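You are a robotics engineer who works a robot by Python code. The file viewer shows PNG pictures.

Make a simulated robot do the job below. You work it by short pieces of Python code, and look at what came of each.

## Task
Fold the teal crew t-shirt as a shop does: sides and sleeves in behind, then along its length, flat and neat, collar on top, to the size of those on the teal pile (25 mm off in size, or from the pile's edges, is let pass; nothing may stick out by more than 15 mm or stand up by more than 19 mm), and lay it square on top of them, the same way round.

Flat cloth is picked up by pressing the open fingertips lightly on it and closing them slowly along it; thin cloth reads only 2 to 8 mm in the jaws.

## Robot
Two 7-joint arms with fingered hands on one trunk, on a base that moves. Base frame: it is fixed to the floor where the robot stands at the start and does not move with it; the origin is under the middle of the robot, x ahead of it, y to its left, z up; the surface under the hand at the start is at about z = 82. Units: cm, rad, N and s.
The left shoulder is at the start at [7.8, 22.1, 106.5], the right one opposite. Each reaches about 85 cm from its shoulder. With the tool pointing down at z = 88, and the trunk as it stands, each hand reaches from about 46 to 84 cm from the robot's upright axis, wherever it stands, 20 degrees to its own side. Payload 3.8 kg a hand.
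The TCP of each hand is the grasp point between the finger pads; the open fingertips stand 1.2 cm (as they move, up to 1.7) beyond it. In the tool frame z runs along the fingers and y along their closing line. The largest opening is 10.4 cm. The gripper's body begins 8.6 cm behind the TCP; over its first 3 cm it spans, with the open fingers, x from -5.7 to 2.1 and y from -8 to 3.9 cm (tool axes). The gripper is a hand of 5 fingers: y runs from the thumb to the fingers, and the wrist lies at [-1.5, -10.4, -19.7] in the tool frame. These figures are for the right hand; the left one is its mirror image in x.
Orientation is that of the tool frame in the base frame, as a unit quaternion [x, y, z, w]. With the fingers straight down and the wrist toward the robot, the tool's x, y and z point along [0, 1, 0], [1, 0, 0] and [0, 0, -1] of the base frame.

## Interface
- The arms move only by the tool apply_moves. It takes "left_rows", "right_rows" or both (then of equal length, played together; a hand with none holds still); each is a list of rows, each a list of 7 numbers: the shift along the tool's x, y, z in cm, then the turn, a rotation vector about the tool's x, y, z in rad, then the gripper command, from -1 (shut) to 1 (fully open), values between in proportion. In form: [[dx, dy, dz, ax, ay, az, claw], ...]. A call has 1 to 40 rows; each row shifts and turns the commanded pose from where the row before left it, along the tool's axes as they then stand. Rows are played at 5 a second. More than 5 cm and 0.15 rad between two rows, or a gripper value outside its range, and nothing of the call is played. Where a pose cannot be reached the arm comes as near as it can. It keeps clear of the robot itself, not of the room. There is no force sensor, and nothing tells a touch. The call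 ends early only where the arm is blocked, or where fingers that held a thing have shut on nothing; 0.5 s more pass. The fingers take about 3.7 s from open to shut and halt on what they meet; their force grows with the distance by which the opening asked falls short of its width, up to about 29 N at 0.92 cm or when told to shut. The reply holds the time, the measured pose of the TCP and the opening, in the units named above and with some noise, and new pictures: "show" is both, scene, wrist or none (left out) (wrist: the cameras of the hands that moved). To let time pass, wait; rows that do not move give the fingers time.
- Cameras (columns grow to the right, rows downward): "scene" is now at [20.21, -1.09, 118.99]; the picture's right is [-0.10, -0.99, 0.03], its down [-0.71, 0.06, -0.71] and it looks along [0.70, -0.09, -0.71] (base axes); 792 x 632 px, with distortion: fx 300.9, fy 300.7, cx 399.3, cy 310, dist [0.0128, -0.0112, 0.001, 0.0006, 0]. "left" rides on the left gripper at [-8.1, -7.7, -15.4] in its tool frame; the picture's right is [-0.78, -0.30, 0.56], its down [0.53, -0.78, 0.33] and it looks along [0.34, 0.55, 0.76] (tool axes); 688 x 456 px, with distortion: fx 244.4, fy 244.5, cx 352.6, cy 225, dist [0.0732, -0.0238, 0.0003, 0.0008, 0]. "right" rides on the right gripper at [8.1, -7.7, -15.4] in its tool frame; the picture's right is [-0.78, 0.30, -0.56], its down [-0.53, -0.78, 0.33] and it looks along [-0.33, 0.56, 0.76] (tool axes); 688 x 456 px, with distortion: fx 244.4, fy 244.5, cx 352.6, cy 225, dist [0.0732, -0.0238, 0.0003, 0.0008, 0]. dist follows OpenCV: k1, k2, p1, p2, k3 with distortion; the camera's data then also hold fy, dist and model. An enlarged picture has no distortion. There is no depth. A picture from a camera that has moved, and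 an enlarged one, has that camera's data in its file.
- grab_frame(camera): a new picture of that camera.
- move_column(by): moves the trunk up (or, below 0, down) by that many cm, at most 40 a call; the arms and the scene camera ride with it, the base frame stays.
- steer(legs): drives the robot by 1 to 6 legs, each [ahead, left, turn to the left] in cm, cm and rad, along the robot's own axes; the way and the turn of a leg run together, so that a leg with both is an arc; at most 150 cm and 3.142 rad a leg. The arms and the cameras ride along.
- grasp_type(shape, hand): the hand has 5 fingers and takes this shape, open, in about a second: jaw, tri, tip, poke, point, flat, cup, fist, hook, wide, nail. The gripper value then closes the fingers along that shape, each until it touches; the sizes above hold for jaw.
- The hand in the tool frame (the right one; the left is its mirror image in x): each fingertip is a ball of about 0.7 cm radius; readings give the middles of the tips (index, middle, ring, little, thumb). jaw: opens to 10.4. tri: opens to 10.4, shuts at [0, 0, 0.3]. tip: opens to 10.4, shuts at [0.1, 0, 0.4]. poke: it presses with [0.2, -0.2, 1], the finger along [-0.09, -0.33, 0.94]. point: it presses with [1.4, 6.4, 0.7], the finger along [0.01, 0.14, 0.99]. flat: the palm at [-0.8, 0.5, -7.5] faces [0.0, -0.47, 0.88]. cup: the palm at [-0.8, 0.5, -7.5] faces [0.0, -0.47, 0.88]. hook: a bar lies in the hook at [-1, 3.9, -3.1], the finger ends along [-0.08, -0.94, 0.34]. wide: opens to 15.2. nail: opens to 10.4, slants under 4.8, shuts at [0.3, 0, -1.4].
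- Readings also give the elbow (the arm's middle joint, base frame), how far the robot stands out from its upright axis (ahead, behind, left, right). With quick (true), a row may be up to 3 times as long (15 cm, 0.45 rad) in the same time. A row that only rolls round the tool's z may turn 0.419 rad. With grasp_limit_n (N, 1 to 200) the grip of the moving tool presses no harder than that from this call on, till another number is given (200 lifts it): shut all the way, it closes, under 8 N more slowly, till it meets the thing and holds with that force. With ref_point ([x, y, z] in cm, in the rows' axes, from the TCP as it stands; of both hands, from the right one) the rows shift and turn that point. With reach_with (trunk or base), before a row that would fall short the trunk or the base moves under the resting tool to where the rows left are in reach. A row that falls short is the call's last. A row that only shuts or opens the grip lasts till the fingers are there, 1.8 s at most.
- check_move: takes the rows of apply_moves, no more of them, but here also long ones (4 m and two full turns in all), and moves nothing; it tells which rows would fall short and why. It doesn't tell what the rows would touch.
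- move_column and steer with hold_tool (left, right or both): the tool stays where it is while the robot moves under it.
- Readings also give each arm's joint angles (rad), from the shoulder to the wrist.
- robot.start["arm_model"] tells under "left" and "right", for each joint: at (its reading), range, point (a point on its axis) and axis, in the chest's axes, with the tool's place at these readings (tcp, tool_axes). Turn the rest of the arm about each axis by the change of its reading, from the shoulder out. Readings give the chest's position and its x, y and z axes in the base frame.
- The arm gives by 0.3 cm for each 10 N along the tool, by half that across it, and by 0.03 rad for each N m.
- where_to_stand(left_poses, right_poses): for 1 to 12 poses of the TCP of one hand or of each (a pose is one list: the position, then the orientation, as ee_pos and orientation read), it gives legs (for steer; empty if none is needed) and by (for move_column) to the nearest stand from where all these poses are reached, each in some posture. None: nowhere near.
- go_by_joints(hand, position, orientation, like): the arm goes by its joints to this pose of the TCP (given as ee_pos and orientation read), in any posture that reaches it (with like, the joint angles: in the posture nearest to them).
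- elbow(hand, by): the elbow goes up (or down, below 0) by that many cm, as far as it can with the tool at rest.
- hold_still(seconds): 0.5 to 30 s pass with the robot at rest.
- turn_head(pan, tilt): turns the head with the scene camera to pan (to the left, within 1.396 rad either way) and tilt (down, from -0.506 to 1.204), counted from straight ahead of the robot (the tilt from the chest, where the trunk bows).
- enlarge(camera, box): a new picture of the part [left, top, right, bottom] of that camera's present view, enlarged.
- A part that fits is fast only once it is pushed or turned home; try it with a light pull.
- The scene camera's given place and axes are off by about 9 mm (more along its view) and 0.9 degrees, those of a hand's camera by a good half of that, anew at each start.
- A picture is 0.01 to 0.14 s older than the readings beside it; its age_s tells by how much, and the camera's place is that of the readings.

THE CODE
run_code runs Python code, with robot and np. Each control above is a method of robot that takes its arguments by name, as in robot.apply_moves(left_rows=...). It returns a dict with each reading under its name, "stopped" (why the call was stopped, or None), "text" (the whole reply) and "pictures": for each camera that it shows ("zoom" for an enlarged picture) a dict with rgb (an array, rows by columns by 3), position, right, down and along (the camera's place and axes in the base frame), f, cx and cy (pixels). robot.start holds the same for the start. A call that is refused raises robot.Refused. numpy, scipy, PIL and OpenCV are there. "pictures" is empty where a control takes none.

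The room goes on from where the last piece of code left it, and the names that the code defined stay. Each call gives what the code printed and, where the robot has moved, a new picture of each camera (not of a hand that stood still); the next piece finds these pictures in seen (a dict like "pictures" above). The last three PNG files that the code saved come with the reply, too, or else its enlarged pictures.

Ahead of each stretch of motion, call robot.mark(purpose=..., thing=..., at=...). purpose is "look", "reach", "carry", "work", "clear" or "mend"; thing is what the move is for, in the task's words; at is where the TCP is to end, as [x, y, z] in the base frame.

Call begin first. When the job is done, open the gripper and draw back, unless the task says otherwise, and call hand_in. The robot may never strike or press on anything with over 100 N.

Request:
begin()

```text
The code runs in /workdir/runs/start0.
t: 0.0
left_ee_pos: [55.4, 10.41, 112.98]
left_orientation: [0.71, 0.704, -0.001, -0.002]
left_finger_gap: 10.37
left_shape: jaw
left_fingertips: [[-0.61, 5.82, 0.33], [1.09, 5.91, 0.36], [2.81, 6.03, -0.03], [4.34, 5.68, -1.83], [0.03, -5.92, 0.15]]
left_joint angles: [2.204, 0.634, -1.286, 1.642, 1.379, -1.714, 0.958]
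left_elbow: [30.8, 37.09, 116.91]
right_ee_pos: [43.37, -21.94, 114.19]
right_orientation: [0.707, 0.707, -0.002, -0.003]
right_finger_gap: 10.37
right_shape: jaw
right_fingertips: [[0.58, 5.79, 0.35], [-1.06, 5.88, 0.38], [-2.77, 5.92, 0.06], [-4.22, 5.73, -1.94], [0.03, -5.9, 0.19]]
right_joint angles: [2.592, 1.143, -1.518, 2.051, 1.709, -1.703, 0.92]
right_elbow: [18.2, -47.48, 117.11]
trunk travel left (down, up): [-15.3, 30.4]
robot x, y, heading: [0.13, 0.08, -0.001]
stands out: [63.0, 32.0, 45.0, 54.0]
chest position: [3.97, 0.0, 107.46]
chest axes: [[0.971, 0.0, -0.239], [0.0, 1.0, 0.0], [0.239, 0.0, 0.971]]
head pan, tilt: [-0.108, 0.546]
at 0 s; pictures: scene, right, left
```

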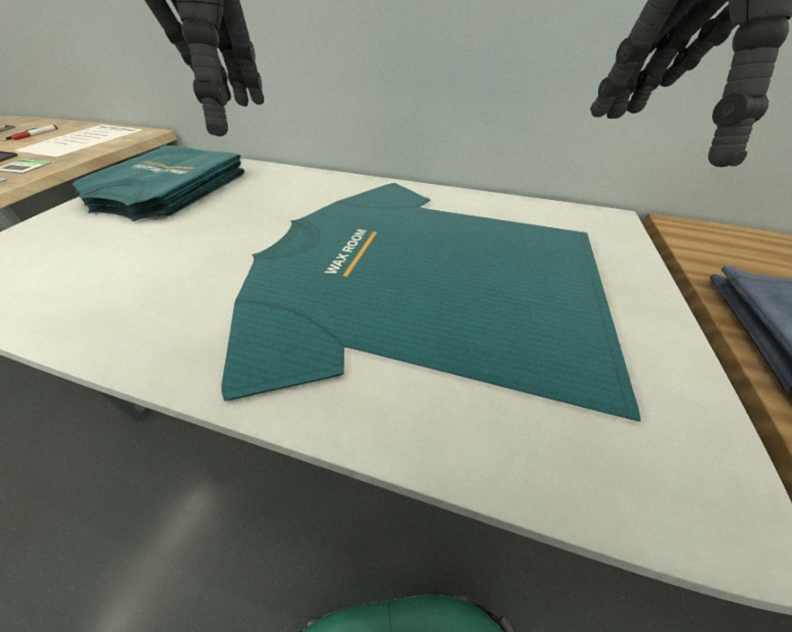

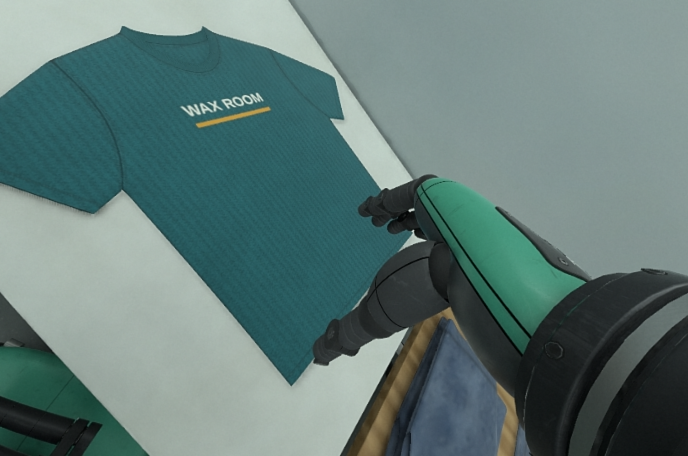

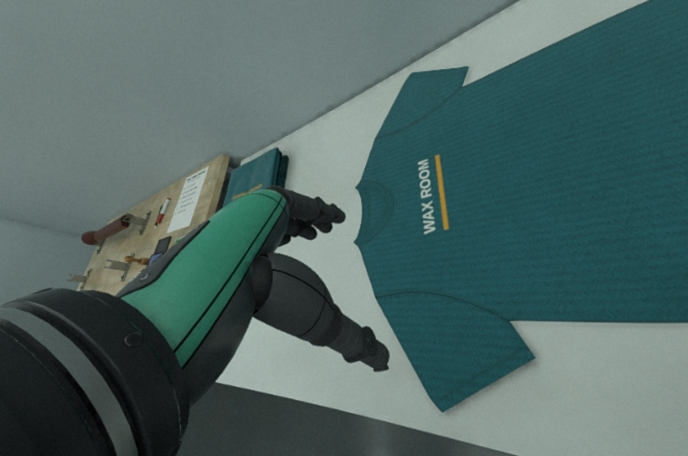

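```python
import numpy as np, cv2
from PIL import Image
print(robot.start.keys())
for k,v in robot.start['pictures'].items():
    print(k,{a:(b if a!='rgb' else b.shape) for a,b in v.items()})
print(robot.start['arm_model'])
r=robot.enlarge(camera='scene',box=[50,110,280,250])
Image.fromarray(r['pictures']['zoom']['rgb']).save('z1.png')
print({a:(b if a!='rgb' else b.shape) for a,b in r['pictures']['zoom'].items()})
zp=r['pictures']['zoom']
r=robot.enlarge(camera='scene',box=[200,160,460,420])
Image.fromarray(r['pictures']['zoom']['rgb']).save('z2.png')
zs=r['pictures']['zoom']
print(r['text'])
```

```text
dict_keys(['stopped', 'text', 't', 'left_ee_pos', 'left_orientation', 'left_finger_gap', 'left_shape', 'left_fingertips', 'left_joint angles', 'left_elbow', 'right_ee_pos', 'right_orientation', 'right_finger_gap', 'right_shape', 'right_fingertips', 'right_joint angles', 'right_elbow', 'trunk travel left (down, up)', 'robot x, y, heading', 'stands out', 'chest position', 'chest axes', 'head pan, tilt', 'pictures', 'arm_model'])
scene {'position': array([ 20.21,  -1.09, 118.99]), 'right': array([-0.1044, -0.9942,  0.0257]), 'down': array([-0.7059,  0.0559, -0.7061]), 'along': array([ 0.7006, -0.0919, -0.7077]), 'f': 300.9, 'cx': 399.3, 'cy': 310.0, 'fy': 300.7, 'dist': array([ 0.0128, -0.0112,  0.001 ,  0.0006,  0.    ]), 'model': 'radial', 'age_s': 0.119, 'rgb': (632, 792, 3)}
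right {'position': array([ 35.85, -13.81, 129.62]), 'right': array([ 0.2993, -0.7778,  0.5528]), 'down': array([-0.7804, -0.5328, -0.3273]), 'along': array([ 0.5491, -0.3333, -0.7664]), 'f': 244.4, 'cx': 352.6, 'cy': 225.0, 'fy': 244.5, 'dist': array([ 0.0732, -0.0238,  0.0003,  0.0008,  0.    ]), 'model': 'radial', 'age_s': 0.127, 'rgb': (456, 688, 3)}
left {'position': array([ 47.72,   2.35, 128.37]), 'right': array([-0.3057, -0.7718, -0.5576]), 'down': array([-0.7734,  0.5428, -0.3274]), 'along': array([ 0.5553,  0.3312, -0.7629]), 'f': 244.4, 'cx': 352.6, 'cy': 225.0, 'fy': 244.5, 'dist': array([ 0.0732, -0.0238,  0.0003,  0.0008,  0.    ]), 'model': 'radial', 'age_s': 0.133, 'rgb': (456, 688, 3)}
{'left': {'at': [2.20365, 0.63303, -1.28666, 1.64253, 1.37951, -1.71391, 0.95906], 'range': [[-1.15192, 2.96706], [-0.40143, 2.56563], [-2.56563, 2.56563], [0.03491, 2.51327], [-2.86234, 2.86234], [-2.00713, 2.00713], [-3.00197, 3.00197]], 'point': [[3.96, 15.21, 0.02], [3.96, 22.11, 0.02], [9.66, 27.3, 4.2], [23.81, 37.1, 15.61], [28.35, 30.14, 22.66], [33.81, 11.98, 34.4], [38.06, 11.96, 30.91]], 'axis': [[0.0, -1.0, 0.0], [-0.5916, 0.0, 0.8062], [-0.65, -0.5916, -0.477], [0.7016, -0.2261, -0.6757], [-0.2446, 0.8142, -0.5265], [-0.5237, -0.5679, -0.635], [-0.7728, 0.003, 0.6347]], 'slides': [False, False, False, False, False, False, False], 'tcp': [48.59, 10.44, 17.68], 'tool_axes': [[0.0072, 1.0, 0.0041], [0.9719, -0.008, 0.2352], [0.2352, 0.0023, -0.9719]]}, 'right': {'at': [2.59251, 1.14302, -1.51756, 2.05076, 1.70903, -1.70431, 0.91996], 'range': [[-1.15192, 2.96706], [-0.40143, 2.56563], [-2.56563, 2.56563], [0.03491, 2.51327], [-2.86234, 2.86234], [-2.00713, 2.00713], [-3.00197, 3.00197]], 'point': [[3.96, -15.2, 0.02], [3.96, -22.11, 0.02], [5.86, -30.08, 3.12], [11.55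, -47.45, 12.73], [15.64, -41.01, 20.52], [21.89, -23.44, 32.76], [26.13, -23.44, 29.25]], 'axis': [[0.0, -1.0, 0.0], [0.8532, 0.0, -0.5216], [0.2163, -0.9099, 0.3539], [-0.8772, -0.022, 0.4796], [0.2803, 0.7876, 0.5488], [0.507, -0.6069, 0.6121], [0.7706, 0.0009, -0.6373]], 'slides': [False, False, False, False, False, False, False], 'tcp': [36.63, -21.92, 15.99], 'tool_axes': [[0.0001, 1.0, 0.0016], [0.9727, -0.0005, 0.2319], [0.2319, 0.0015, -0.9727]]}}
{'position': array([ 20.21,  -1.09, 118.99]), 'right': array([-0.1044, -0.9942,  0.0257]), 'down': array([-0.7059,  0.0559, -0.7061]), 'along': array([ 0.7006, -0.0919, -0.7077]), 'f': 1006.4, 'cx': 1190.6, 'cy': 758.2, 'age_s': 0.119, 'rgb': (632, 792, 3)}
2.43 times; it has an f, cx and cy of its own
at 0 s; pictures: z1.png, z2.png
```

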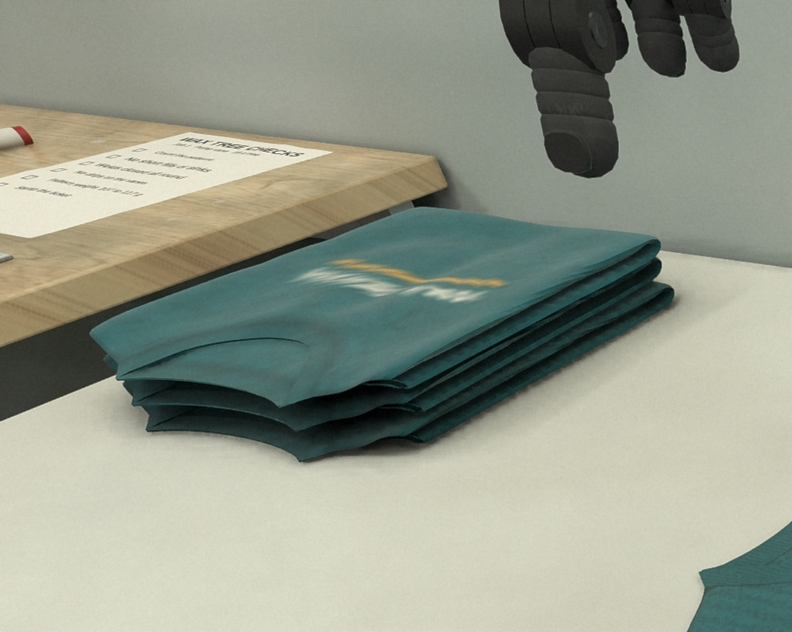

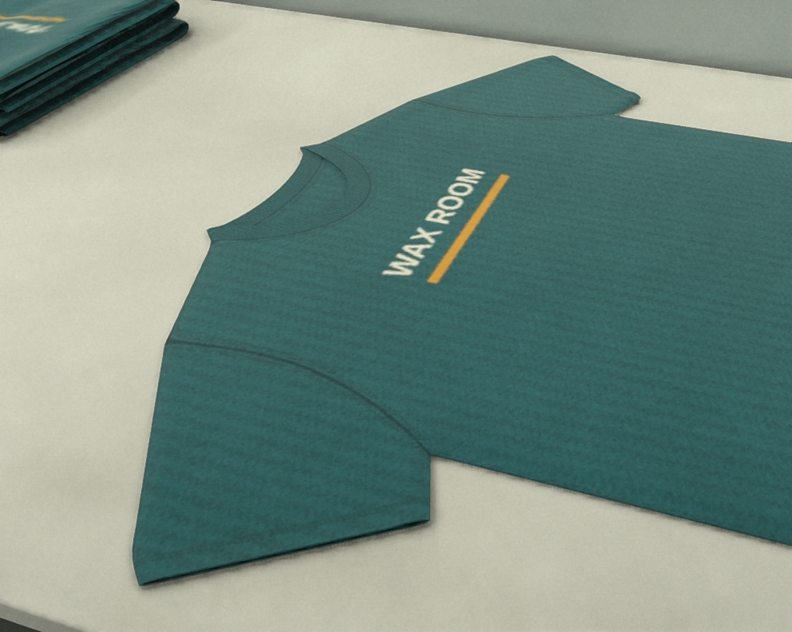

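```python
def ray(p,uv):
    uv=np.array(uv,float).reshape(-1,2)
    K=np.array([[p['f'],0,p['cx']],[0,p.get('fy',p['f']),p['cy']],[0,0,1]])
    d=p.get('dist',None)
    n=cv2.undistortPoints(uv.reshape(-1,1,2),K,np.array(d) if d is not None else None).reshape(-1,2)
    D=n[:,:1]*p['right']+n[:,1:]*p['down']+p['along']
    return D/np.linalg.norm(D,axis=1,keepdims=True)
def onz(p,uv,z):
    D=ray(p,uv); t=(z-p['position'][2])/D[:,2]
    return p['position']+D*t[:,None]
def proj(p,P):
    P=np.array(P,float).reshape(-1,3)-p['position']
    c=np.stack([P@p['right'],P@p['down'],P@p['along']],1)
    x=c[:,0]/c[:,2];y=c[:,1]/c[:,2]
    d=p.get('dist',None)
    if d is not None:
        r2=x*x+y*y;k=1+d[0]*r2+d[1]*r2*r2+d[4]*r2**3
        x,y=x*k+2*d[2]*x*y+d[3]*(r2+2*x*x),y*k+d[2]*(r2+2*y*y)+2*d[3]*x*y
        bad=(r2>3.2)|(c[:,2]<=0)
    else: bad=c[:,2]<=0
    u=np.stack([p['f']*x+p['cx'],p.get('fy',p['f'])*y+p['cy']],1)
    u[bad]=-1000
    return u
def tri(obs):
    A=np.zeros((3,3));b=np.zeros(3)
    for p,uv in obs:
        d=ray(p,uv)[0];M=np.eye(3)-np.outer(d,d);A+=M;b+=M@p['position']
    X=np.linalg.solve(A,b)
    return X,[np.linalg.norm(np.cross(X-p['position'],ray(p,uv)[0])).round(2) for p,uv in obs]
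def ortho(p,z,xr=(20,120),yr=(-60,100),s=6,grid=10):
    xs=np.arange(xr[1],xr[0],-1/s);ys=np.arange(yr[1],yr[0],-1/s)
    X,Y=np.meshgrid(xs,ys,indexing='ij')
    u=proj(p,np.stack([X.ravel(),Y.ravel(),np.full(X.size,z)],1)).astype(np.float32)
    im=cv2.remap(p['rgb'],u[:,0].reshape(X.shape),u[:,1].reshape(X.shape),cv2.INTER_LINEAR)
    im=np.ascontiguousarray(im)
    if grid:
        ov=im.copy()
        for x in range(int(np.ceil(xr[0]/grid)*grid),int(xr[1])+1,grid):
            r=int((xr[1]-x)*s);cv2.line(ov,(0,r),(im.shape[1],r),(255,255,0),1);cv2.putText(im,str(x),(2,r-2),0,0.4,(255,0,0),1);cv2.putText(ov,str(x),(2,r-2),0,0.4,(255,0,0),1)
        for y in range(int(np.ceil(yr[0]/grid)*grid),int(yr[1])+1,grid):
            c=int((yr[1]-y)*s);cv2.line(ov,(c,0),(c,im.shape[0]),(255,255,0),1);cv2.putText(im,str(y),(c+2,12),0,0.4,(255,0,0),1);cv2.putText(ov,str(y),(c+2,12),0,0.4,(255,0,0),1)
        im=cv2.addWeighted(im,0.7,ov,0.3,0)
    return im
def save(im,n): Image.fromarray(im).save(n)
P0=robot.start['pictures'];S,R,L=P0['scene'],P0['right'],P0['left']
pts={'neckN':[(S,(252,255)),(R,(122,26)),(L,(355,243))],
'neckF':[(S,(291,220)),(R,(204,27)),(L,(356,187))],
'slvN_top':[(S,(224,401)),(L,(443,412))],
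'slvN_bot':[(S,(344,374)),(R,(95,213)),(L,(535,358))],
'pitN':[(S,(345,347)),(R,(123,189)),(L,(511,321))],
'hemN':[(S,(640,421)),(R,(291,385))],
'slvF_top':[(S,(393,183)),(R,(335,77)),(L,(412,72))],
'slvF_bot':[(S,(431,200)),(R,(344,119)),(L,(468,67))],
'barN':[(S,(345,276)),(R,(197,126)),(L,(446,229))],
'barF':[(S,(375,233)),(R,(270,109)),(L,(437,155))],
}
for k,o in pts.items():
    X,e=tri(o);print(k,X.round(1),e,[onz(p,uv,82)[0,:2].round(1) for p,uv in o])
save(ortho(S,82),'o1.png');save(ortho(R,82),'o2.png');save(ortho(L,82),'o3.png')
```

```text
neckN [78.5 24.3 80. ] [np.float64(0.14), np.float64(0.65), np.float64(0.57)] [array([75.3, 22.9]), array([77.6, 22.8]), array([76.7, 23.6])]
neckF [93.6 18.1 79.9] [np.float64(0.07), np.float64(0.56), np.float64(0.54)] [array([89.6, 17.1]), array([91.7, 16.5]), array([90.9, 17.6])]
slvN_top [42.9 20.2 80.3] [np.float64(0.42), np.float64(0.42)] [array([41.9, 18.8]), array([43., 20.])]
slvN_bot [45.8  4.  80.6] [np.float64(0.57), np.float64(0.66), np.float64(0.76)] [array([44.6,  3.3]), array([46.2,  3.5]), array([45.4,  4.5])]
pitN [50.9  3.9 80.7] [np.float64(0.54), np.float64(0.62), np.float64(0.65)] [array([49.5,  3.3]), array([51.1,  3.5]), array([50.3,  4.4])]
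hemN [ 34.7 -35.   81.5] [np.float64(0.38), np.float64(0.38)] [array([ 34.2, -34.8]), array([ 35. , -34.5])]
slvF_top [114.9 -10.4  80.1] [np.float64(0.38), np.float64(0.67), np.float64(0.58)] [array([110.5,  -9.6]), array([112.9, -10.9]), array([111.4,  -9.8])]
slvF_bot [101.4 -19.4  80.6] [np.float64(0.25), np.float64(0.52), np.float64(0.72)] [array([ 98.7, -19. ]), array([100.2, -19.6]), array([ 99. , -18.1])]
barN [69.1  4.2 80.4] [np.float64(0.34), np.float64(0.45), np.float64(0.63)] [array([67. ,  3.7]), array([68.5,  3.5]), array([68. ,  4.6])]
barF [86.1 -2.9 79.8] [np.float64(0.15), np.float64(0.47), np.float64(0.58)] [array([82.4, -2.9]), array([84.4, -3.5]), array([83.8, -2.2])]
at 0 s; pictures: o1.png, o2.png, o3.png
```

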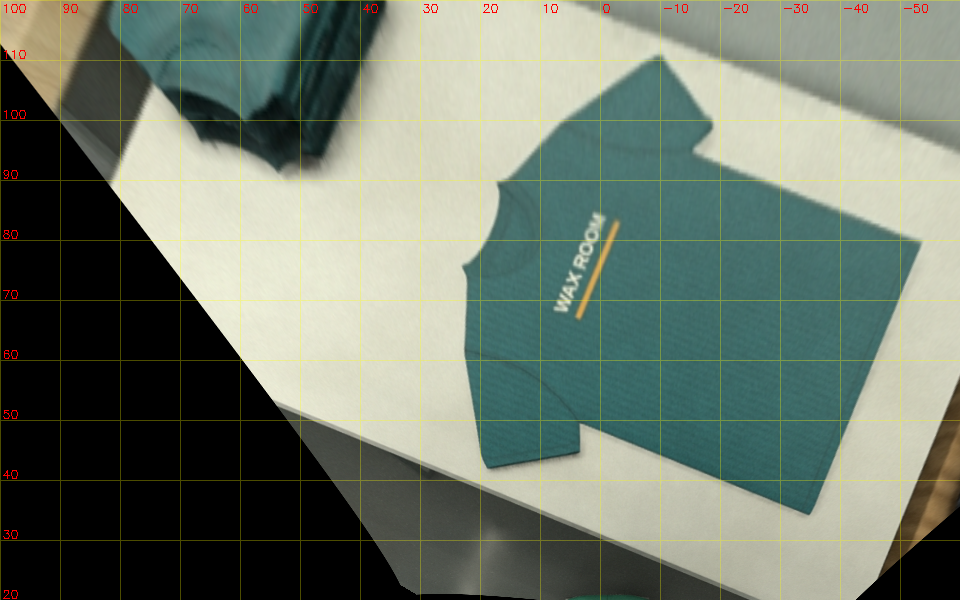

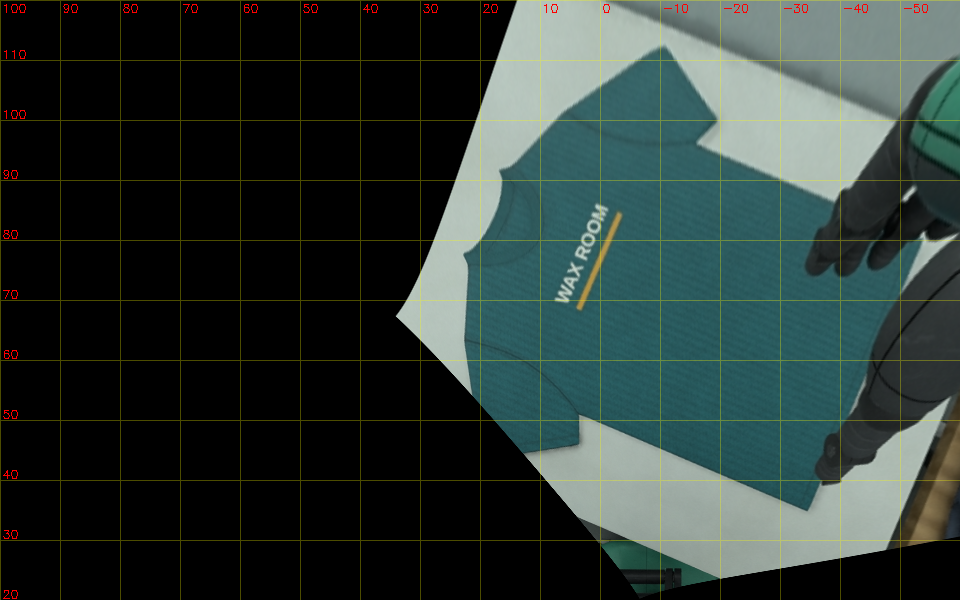

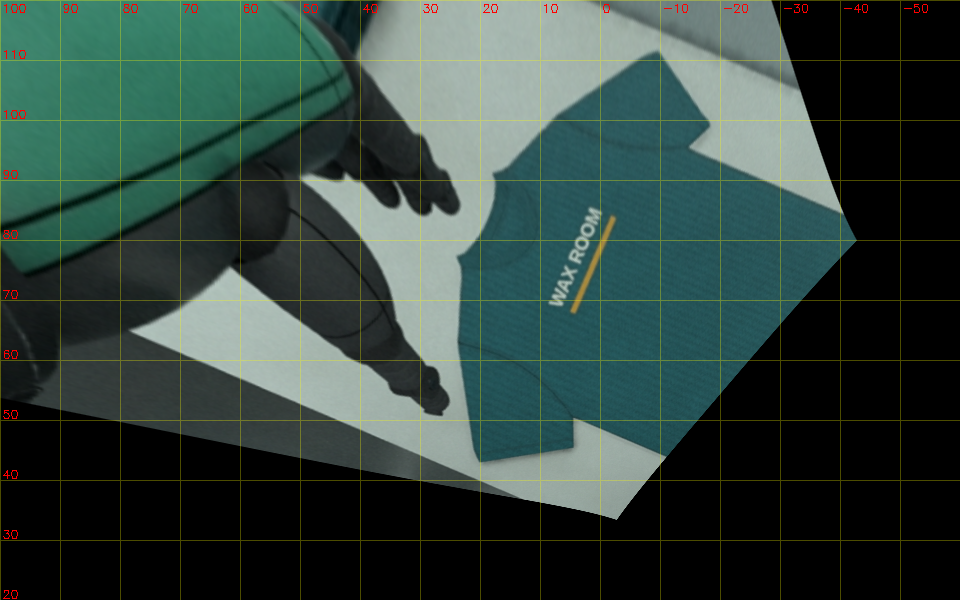

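```python
robot.mark(purpose='look',thing='teal pile',at=[55.4,10.4,113.0])
r=robot.turn_head(pan=0.55,tilt=0.35)
S2=r['pictures']['scene']
print(r['text'])
save(ortho(S2,82,xr=(30,150),yr=(-40,110)),'o1.png')
```

```text
t: 1.4
left_ee_pos: [55.4, 10.41, 112.98]
left_orientation: [0.71, 0.704, -0.001, -0.002]
left_finger_gap: 10.37
left_shape: jaw
left_fingertips: [[-0.61, 5.82, 0.33], [1.09, 5.91, 0.36], [2.81, 6.03, -0.03], [4.34, 5.68, -1.83], [0.03, -5.92, 0.15]]
left_joint angles: [2.204, 0.634, -1.286, 1.642, 1.379, -1.714, 0.958]
left_elbow: [30.8, 37.09, 116.91]
right_ee_pos: [43.37, -21.94, 114.19]
right_orientation: [0.707, 0.707, -0.002, -0.003]
right_finger_gap: 10.37
right_shape: jaw
right_fingertips: [[0.58, 5.79, 0.35], [-1.06, 5.88, 0.38], [-2.77, 5.92, 0.06], [-4.22, 5.73, -1.94], [0.03, -5.9, 0.19]]
right_joint angles: [2.592, 1.143, -1.518, 2.051, 1.709, -1.703, 0.92]
right_elbow: [18.2, -47.48, 117.11]
trunk travel left (down, up): [-15.3, 30.4]
robot x, y, heading: [0.13, 0.08, -0.001]
stands out: [63.0, 32.0, 45.0, 54.0]
chest position: [3.96, 0.0, 107.46]
chest axes: [[0.971, 0.0, -0.239], [0.0, 1.0, 0.0], [0.239, 0.0, 0.971]]
head pan, tilt: [0.55, 0.349]
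at 1 s; pictures: scene, o1.png
```

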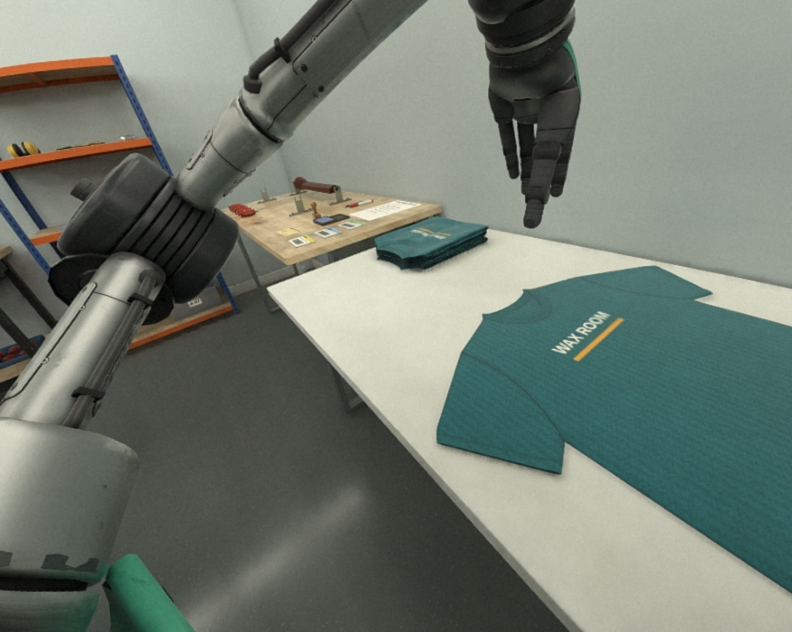

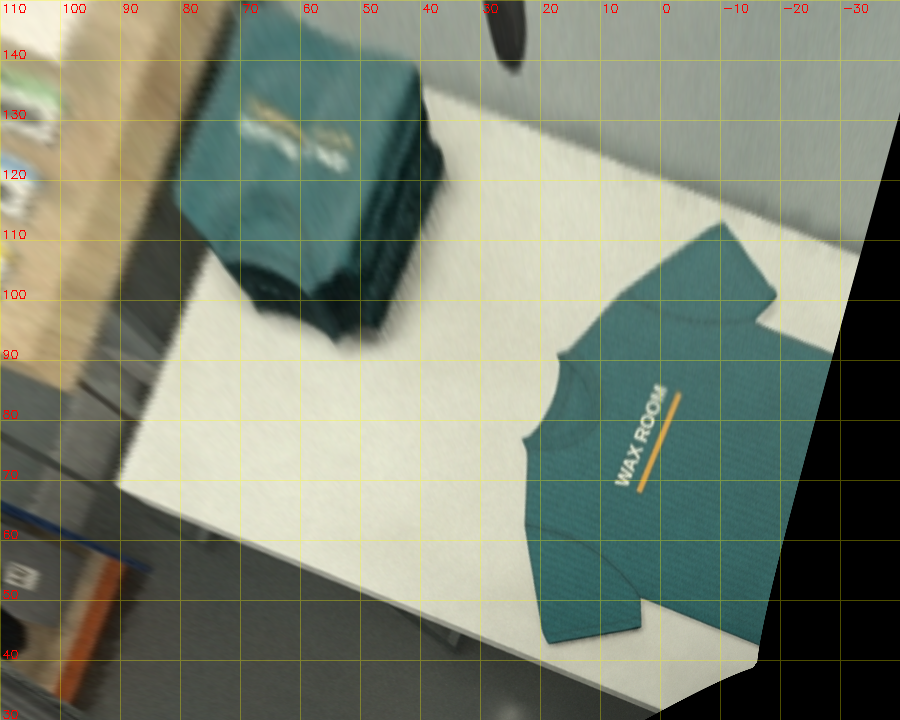

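```python
r=robot.enlarge(camera='scene',box=[362,190,502,295]);Z2=r['pictures']['zoom'];save(Z2['rgb'],'z1.png')
r=robot.enlarge(camera='left',box=[200,130,320,220]);Z3=r['pictures']['zoom'];save(Z3['rgb'],'z2.png')
r=robot.enlarge(camera='scene',box=[460,260,600,360]);Z4=r['pictures']['zoom'];save(Z4['rgb'],'z3.png')
print(S2['position'],S2['right'],S2['down'],S2['along'])
```

```text
[ 19.67   5.48 121.21] [ 0.5069 -0.8529 -0.1248] [-0.5083 -0.1788 -0.8424] [ 0.6962  0.4904 -0.5242]
at 1 s; pictures: z1.png, z2.png, z3.png
```

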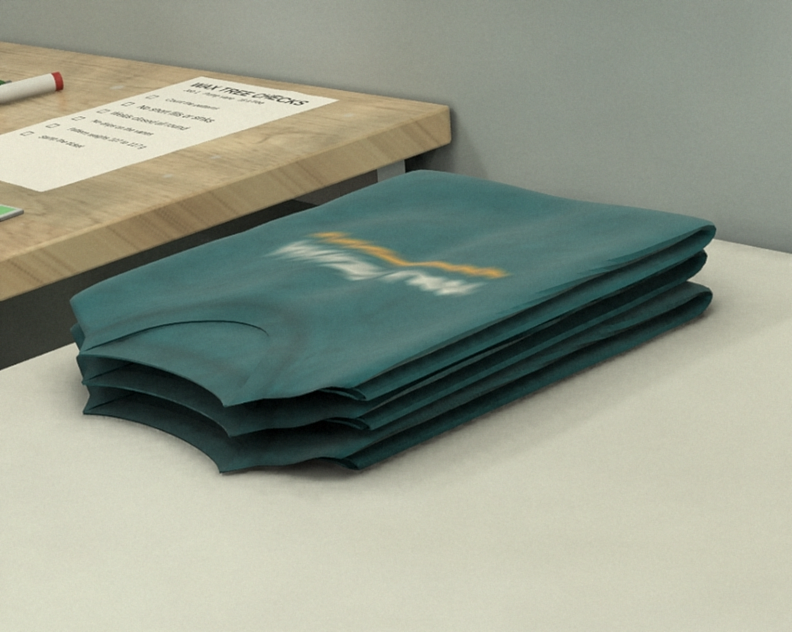

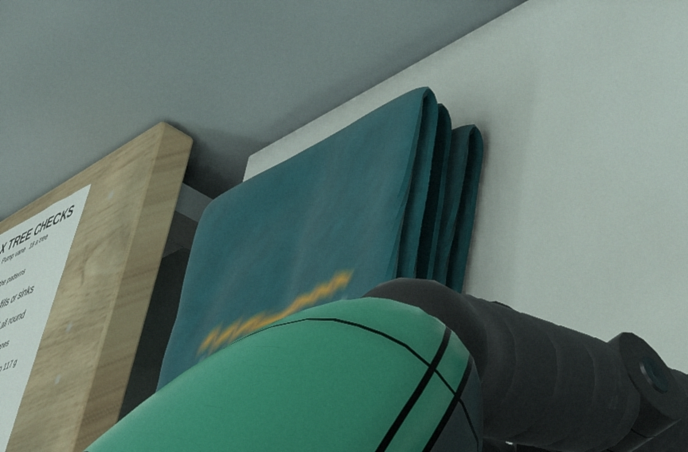

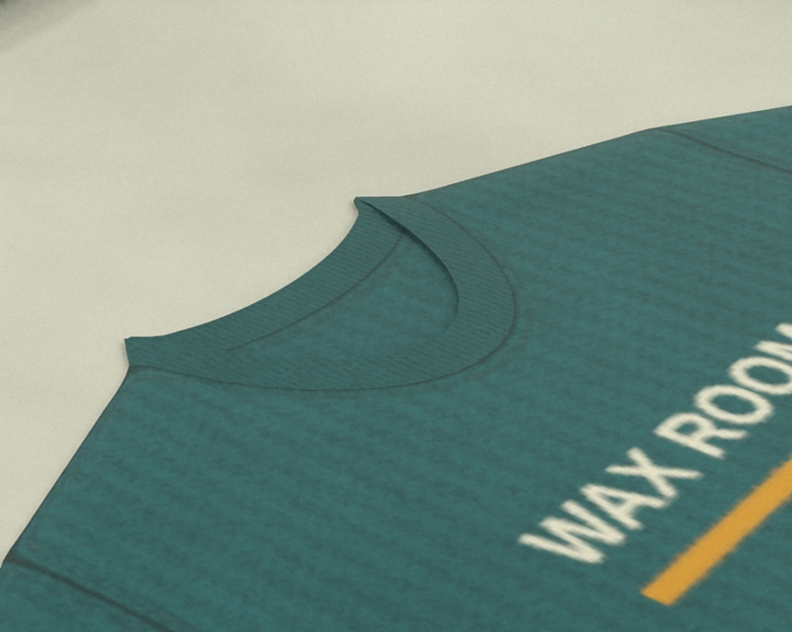

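```python
r=robot.enlarge(camera='scene',box=[425,400,585,490]);save(r['pictures']['zoom']['rgb'],'z1.png')
r=robot.enlarge(camera='right',box=[250,310,365,400]);save(r['pictures']['zoom']['rgb'],'z2.png')
r=robot.enlarge(camera='right',box=[0,280,230,456]);save(r['pictures']['zoom']['rgb'],'z3.png')
from scipy.spatial.transform import Rotation as Ro
TH=np.radians(-22.4)
def T2B(p):
    p=np.array(p,float);c,s=np.cos(TH),np.sin(TH)
    o=p.copy();o[...,0]=c*p[...,0]-s*p[...,1];o[...,1]=s*p[...,0]+c*p[...,1];return o
def B2T(p):
    p=np.array(p,float);c,s=np.cos(TH),np.sin(TH)
    o=p.copy();o[...,0]=c*p[...,0]+s*p[...,1];o[...,1]=-s*p[...,0]+c*p[...,1];return o
RD=Ro.from_matrix(np.array([[0,1,0],[1,0,0],[0,0,-1]]).T)
def ori(yaw=0,tilt=0,roll=0):
    # yaw (deg, table frame), tilt>0: fingers point ahead (along tool y)
    return Ro.from_euler('z',TH+np.radians(yaw))*Ro.from_euler('y',-np.radians(tilt))*Ro.from_euler('x',np.radians(roll))*RD
def pose(p,yaw=0,tilt=0,roll=0): return list(T2B(p))+list(ori(yaw,tilt,roll).as_quat())
print(ori(0,30).apply([0,0,1]))
for lp,rp in [([pose([84,46,83])],[pose([84,-16,83])]),
              ([pose([84,46,83]),pose([58,46,110]),pose([58,46,83])],[pose([84,-16,83]),pose([58,-16,110]),pose([58,-16,83])]),
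              ([pose([100,104,90])],[pose([100,81,90])]),
              ([pose([100,104,90],0,30)],[pose([100,81,90],0,30)]),
              ([pose([106,34,83])],[pose([95,-16,83])])]:
    r=robot.where_to_stand(left_poses=lp,right_poses=rp);print(r['text'])
```

```text
[ 0.46227302 -0.19053519 -0.8660254 ]
legs: [[22.5, 0.0, 0.0], [0.0, 0.0, -0.262]]
by: 0.0
legs: [[30.0, 22.5, 0.0], [0.0, 0.0, -0.262]]
by: 0.0
legs: None
by: None
legs: [[52.5, 75.0, 0.0], [0.0, 0.0, -0.262]]
by: 0.0
legs: None
by: None
at 1 s; pictures: scene, z1.png, z2.png, z3.png
```

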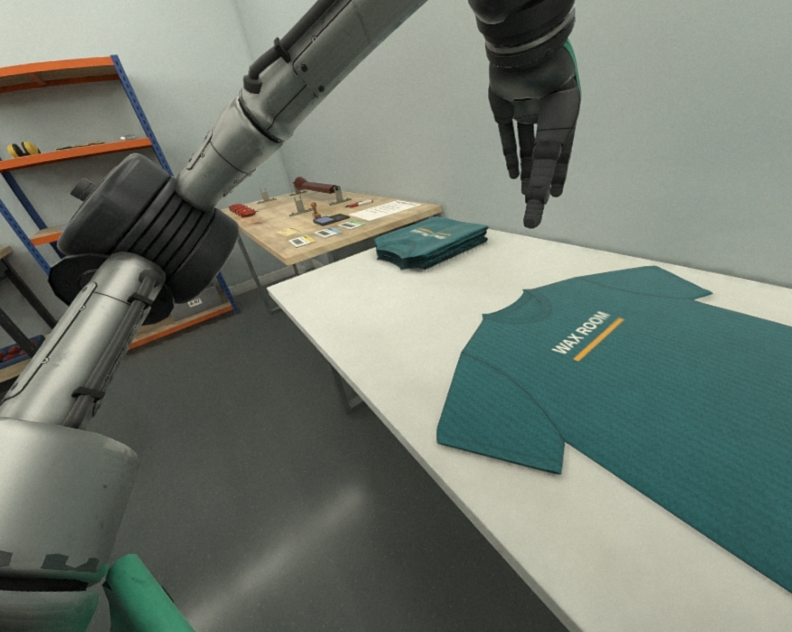

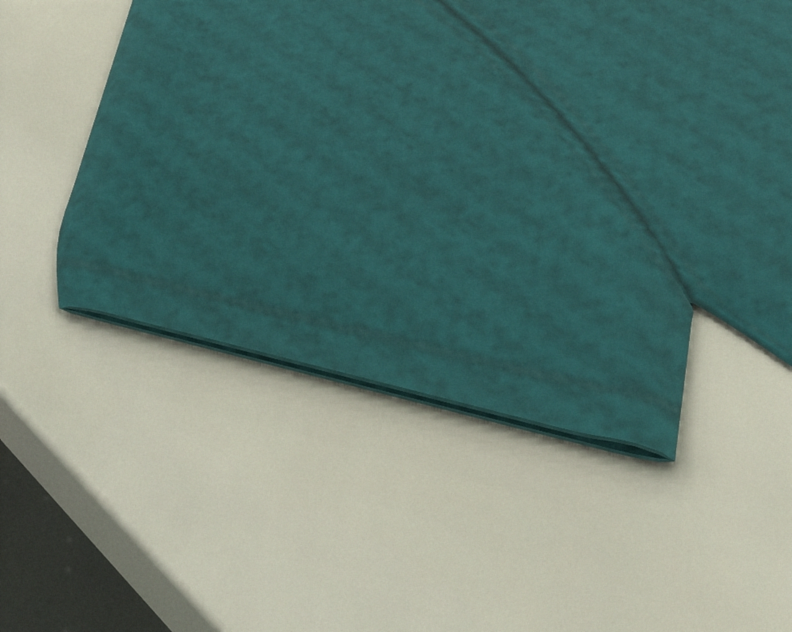

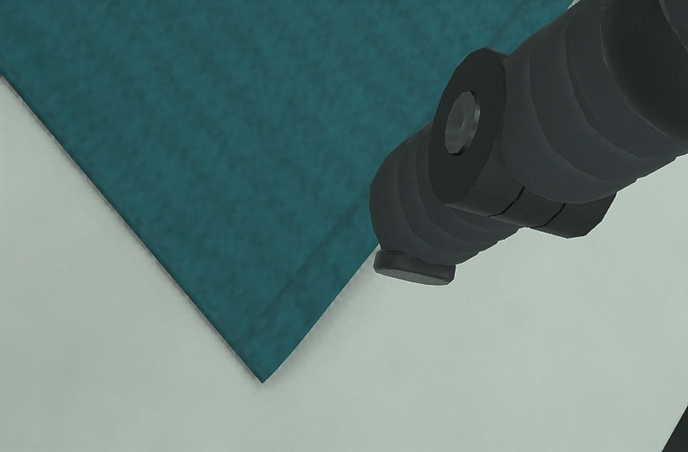

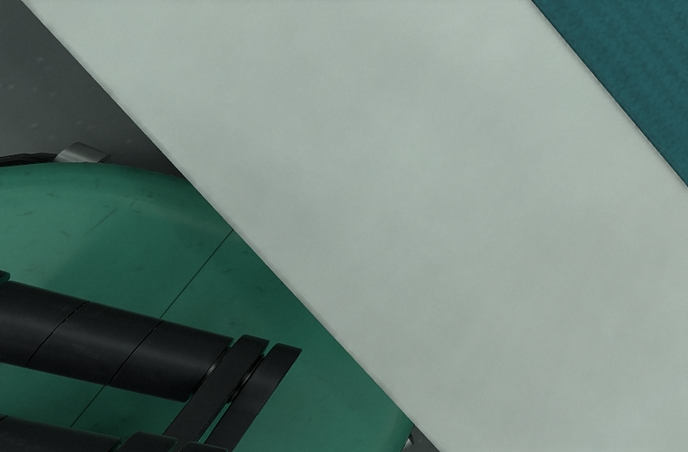

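```python
from scipy.optimize import least_squares
AM=robot.start['arm_model']
def fk(h,q,full=False):
    m=AM[h];Rm=np.eye(3);t=np.zeros(3);pts=[]
    for i in range(7):
        a=np.array(m['axis'][i]);a=a/np.linalg.norm(a);p=np.array(m['point'][i])
        pts.append(Rm@p+t)
        d=q[i]-m['at'][i];K=np.array([[0,-a[2],a[1]],[a[2],0,-a[0]],[-a[1],a[0],0]])
        Ri=np.eye(3)+np.sin(d)*K+(1-np.cos(d))*K@K
        t=Rm@(p-Ri@p)+t;Rm=Rm@Ri
    P=Rm@np.array(m['tcp'])+t;A=Rm@np.array(m['tool_axes']).T
    return (P,A,pts) if full else (P,A)
def chestT(bu,bv,hd,cz=107.46,cx=3.97,pitch=0.2413):
    Rb=Ro.from_euler('z',TH+np.radians(hd))
    return T2B([bu,bv,0])+Rb.apply([cx,0,cz]),(Rb*Ro.from_euler('y',pitch)).as_matrix()
def ik(h,p,o,ch,q0=None):
    c,Rc=ch;pt=Rc.T@(T2B(p)-c);At=Rc.T@o.as_matrix()
    rg=np.array(AM[h]['range']);q0=np.array(AM[h]['at']) if q0 is None else np.array(q0)
    def f(q):
        P,A=fk(h,q);return np.r_[P-pt,20*Ro.from_matrix(A@At.T).as_rotvec(),0.05*(q-q0)]
    s=least_squares(f,np.clip(q0,rg[:,0]+.06,rg[:,1]-.06),bounds=(rg[:,0]+.05,rg[:,1]-.05))
    return s.x,np.linalg.norm(s.fun[:6])
for bu in (0,6):
  for cz in (107.46,117):
    ch=chestT(bu,15,0,cz)
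    print('base',bu,cz)
    for p,tl in [([58,46,83],0),([68,46,113],0),([68,46,113],30),([42,46,85],30),([68,46,83],0),([42,46,112],0),([68,46,85],-25),([68,46,85],-40)]:
        q,e=ik('left',p,ori(0,tl),ch);print(p,tl,q.round(2),round(e,2))
```

```text
base 0 107.46
[58, 46, 83] 0 [ 1.74  1.27 -1.6   1.89  1.09 -0.98  0.77] 0.0
[68, 46, 113] 0 [ 2.16  0.7  -1.31  1.01  1.34 -1.51  0.28] 0.0
[68, 46, 113] 30 [ 2.03  1.1  -1.32  1.66  1.06 -1.02  0.65] 0.0
[42, 46, 85] 30 [ 2.    2.1  -2.17  2.46  0.29 -0.33  1.04] 4.5
[68, 46, 83] 0 [ 1.7   0.96 -1.52  1.42  1.18 -0.95  0.57] 0.0
[42, 46, 112] 0 [ 2.25  1.42 -1.17  2.1   1.64 -1.75  0.68] 0.0
[68, 46, 85] -25 [ 1.76  0.56 -1.4   0.74  1.4  -1.43  0.17] 0.0
[68, 46, 85] -40 [ 1.8   0.26 -1.35  0.19  1.35 -1.57 -0.07] 2.29
base 0 117
[58, 46, 83] 0 [ 1.59  1.21 -1.69  1.8   0.9  -0.79  0.9 ] 0.0
[68, 46, 113] 0 [ 1.99  0.86 -1.35  1.27  1.32 -1.36  0.4 ] 0.0
[68, 46, 113] 30 [ 1.89  1.2  -1.42  1.79  0.89 -0.86  0.83] 0.0
[42, 46, 85] 30 [ 1.53  1.79 -2.15  2.46 -0.67 -0.76  1.96] 0.0
[68, 46, 83] 0 [ 1.56  0.9  -1.58  1.33  1.09 -0.76  0.63] 0.0
[42, 46, 112] 0 [ 2.17  1.62 -1.35  2.32  1.54 -1.51  0.7 ] 0.0
[68, 46, 85] -25 [ 1.61  0.52 -1.41  0.66  1.39 -1.26  0.14] 0.0
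[68, 46, 85] -40 [ 1.65  0.26 -1.34  0.19  1.34 -1.4  -0.06] 2.7
base 6 107.46
[58, 46, 83] 0 [ 1.78  1.45 -1.65  2.12  1.04 -1.    0.84] 0.0
[68, 46, 113] 0 [ 2.15  0.91 -1.28  1.36  1.38 -1.58  0.42] 0.0
[68, 46, 113] 30 [ 2.06  1.27 -1.31  1.9   1.09 -1.08  0.72] 0.0
[42, 46, 85] 30 [ 0.3   2.25 -1.15  2.46  1.73  0.89 -0.08] 6.97
[68, 46, 83] 0 [ 1.72  1.15 -1.57  1.72  1.12 -0.97  0.71] 0.0
[42, 46, 112] 0 [ 2.34  1.54 -1.14  2.24  1.77 -1.82  0.72] 0.0
[68, 46, 85] -25 [ 1.75  0.84 -1.45  1.23  1.43 -1.43  0.39] 0.0
[68, 46, 85] -40 [ 1.76  0.57 -1.42  0.76  1.46 -1.67  0.18] 0.0
base 6 117
[58, 46, 83] 0 [ 1.61  1.37 -1.76  2.03  0.79 -0.81  1.01] 0.0
[68, 46, 113] 0 [ 2.    1.05 -1.34  1.58  1.35 -1.4   0.52] 0.0
[68, 46, 113] 30 [ 1.94  1.37 -1.44  2.03  0.88 -0.9   0.89] 0.0
[42, 46, 85] 30 [ 0.71  1.84 -1.62  2.46 -1.1  -0.93  2.39] 2.1
[68, 46, 83] 0 [ 1.57  1.09 -1.65  1.63  0.97 -0.78  0.81] 0.0
[42, 46, 112] 0 [ 2.19  1.79 -1.26  2.46  1.66 -1.57  0.69] 0.4
[68, 46, 85] -25 [ 1.61  0.82 -1.5   1.19  1.39 -1.25  0.39] 0.0
[68, 46, 85] -40 [ 1.61  0.53 -1.43  0.67  1.44 -1.51  0.14] 0.0
at 1 s; pictures: none, as the robot has not moved
```

```python
ST={}
def upd(r):
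    for k,v in r.items():
        if k not in('pictures','text'): ST[k]=v
    return r
def arc_to(bu,bv,hd):
    x,y,h=ST['robot x, y, heading'];t=T2B([bu,bv,0]);dth=TH+np.radians(hd)-h
    d=Ro.from_euler('z',-h-dth/2).apply([t[0]-x,t[1]-y,0])/np.sinc(dth/2/np.pi)
    return [float(d[0]),float(d[1]),float(dth)]
upd(robot.start)
robot.mark(purpose='reach',thing='teal crew t-shirt',at=list(T2B([58,46,84])))
leg=arc_to(1,15.5,0);print(leg)
r=upd(robot.steer(legs=[leg]));print(r['text'])
S3=r['pictures']['scene']
print(B2T(ST['robot x, y, heading'][:2]))
```

```text
[3.8967914413483338, 15.003664256104253, -0.3899537524467298]
t: 3.4
left_ee_pos: [61.85, 2.53, 112.95]
left_orientation: [0.83, 0.557, -0.001, -0.003]
left_finger_gap: 10.37
left_shape: jaw
left_fingertips: [[-0.61, 5.82, 0.33], [1.09, 5.91, 0.36], [2.81, 6.03, -0.03], [4.34, 5.68, -1.83], [0.03, -5.92, 0.15]]
left_joint angles: [2.204, 0.634, -1.286, 1.642, 1.381, -1.714, 0.958]
left_elbow: [48.89, 36.31, 116.92]
right_ee_pos: [38.64, -23.04, 114.22]
right_orientation: [0.829, 0.56, -0.002, -0.004]
right_finger_gap: 10.37
right_shape: jaw
right_fingertips: [[0.58, 5.79, 0.35], [-1.06, 5.88, 0.38], [-2.77, 5.92, 0.06], [-4.22, 5.73, -1.94], [0.03, -5.9, 0.19]]
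right_joint angles: [2.594, 1.141, -1.517, 2.051, 1.71, -1.705, 0.92]
right_elbow: [5.82, -37.51, 117.11]
trunk travel left (down, up): [-15.3, 30.4]
robot x, y, heading: [6.62, 13.46, -0.381]
stands out: [63.0, 36.0, 45.0, 54.0]
chest position: [10.2, 11.96, 107.46]
chest axes: [[0.9012, -0.3615, -0.2392], [0.3722, 0.9282, -0.0007], [0.2223, -0.0884, 0.971]]
head pan, tilt: [0.55, 0.349]
[ 0.99128748 14.9670755 ]
at 3 s; pictures: scene, right, left
```

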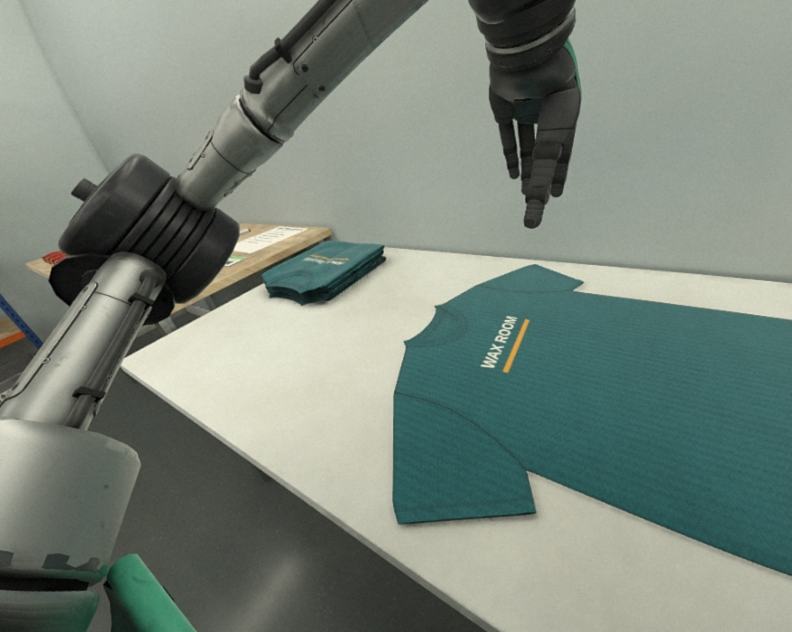

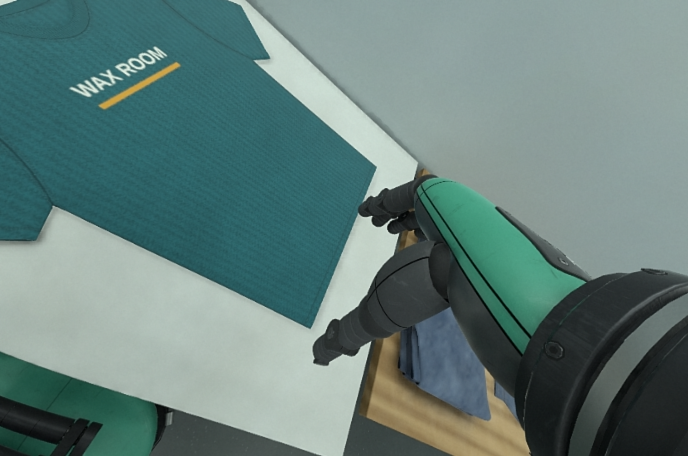

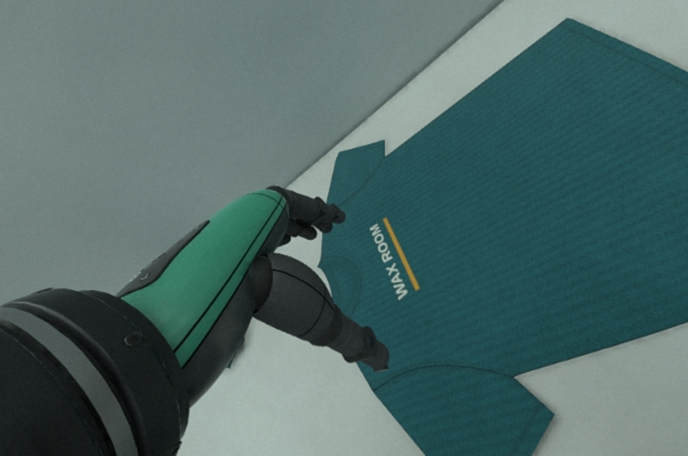

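```python
R3,L3=seen['right'],seen['left']
r=robot.enlarge(camera='scene',box=[255,215,395,320]);Z5=r['pictures']['zoom'];save(Z5['rgb'],'z1.png')
robot.mark(purpose='look',thing='teal crew t-shirt',at=ST['left_ee_pos'])
r=upd(robot.turn_head(pan=0.0,tilt=0.5));S4=r['pictures']['scene']
```

```text
at 5 s; pictures: scene, z1.png
```

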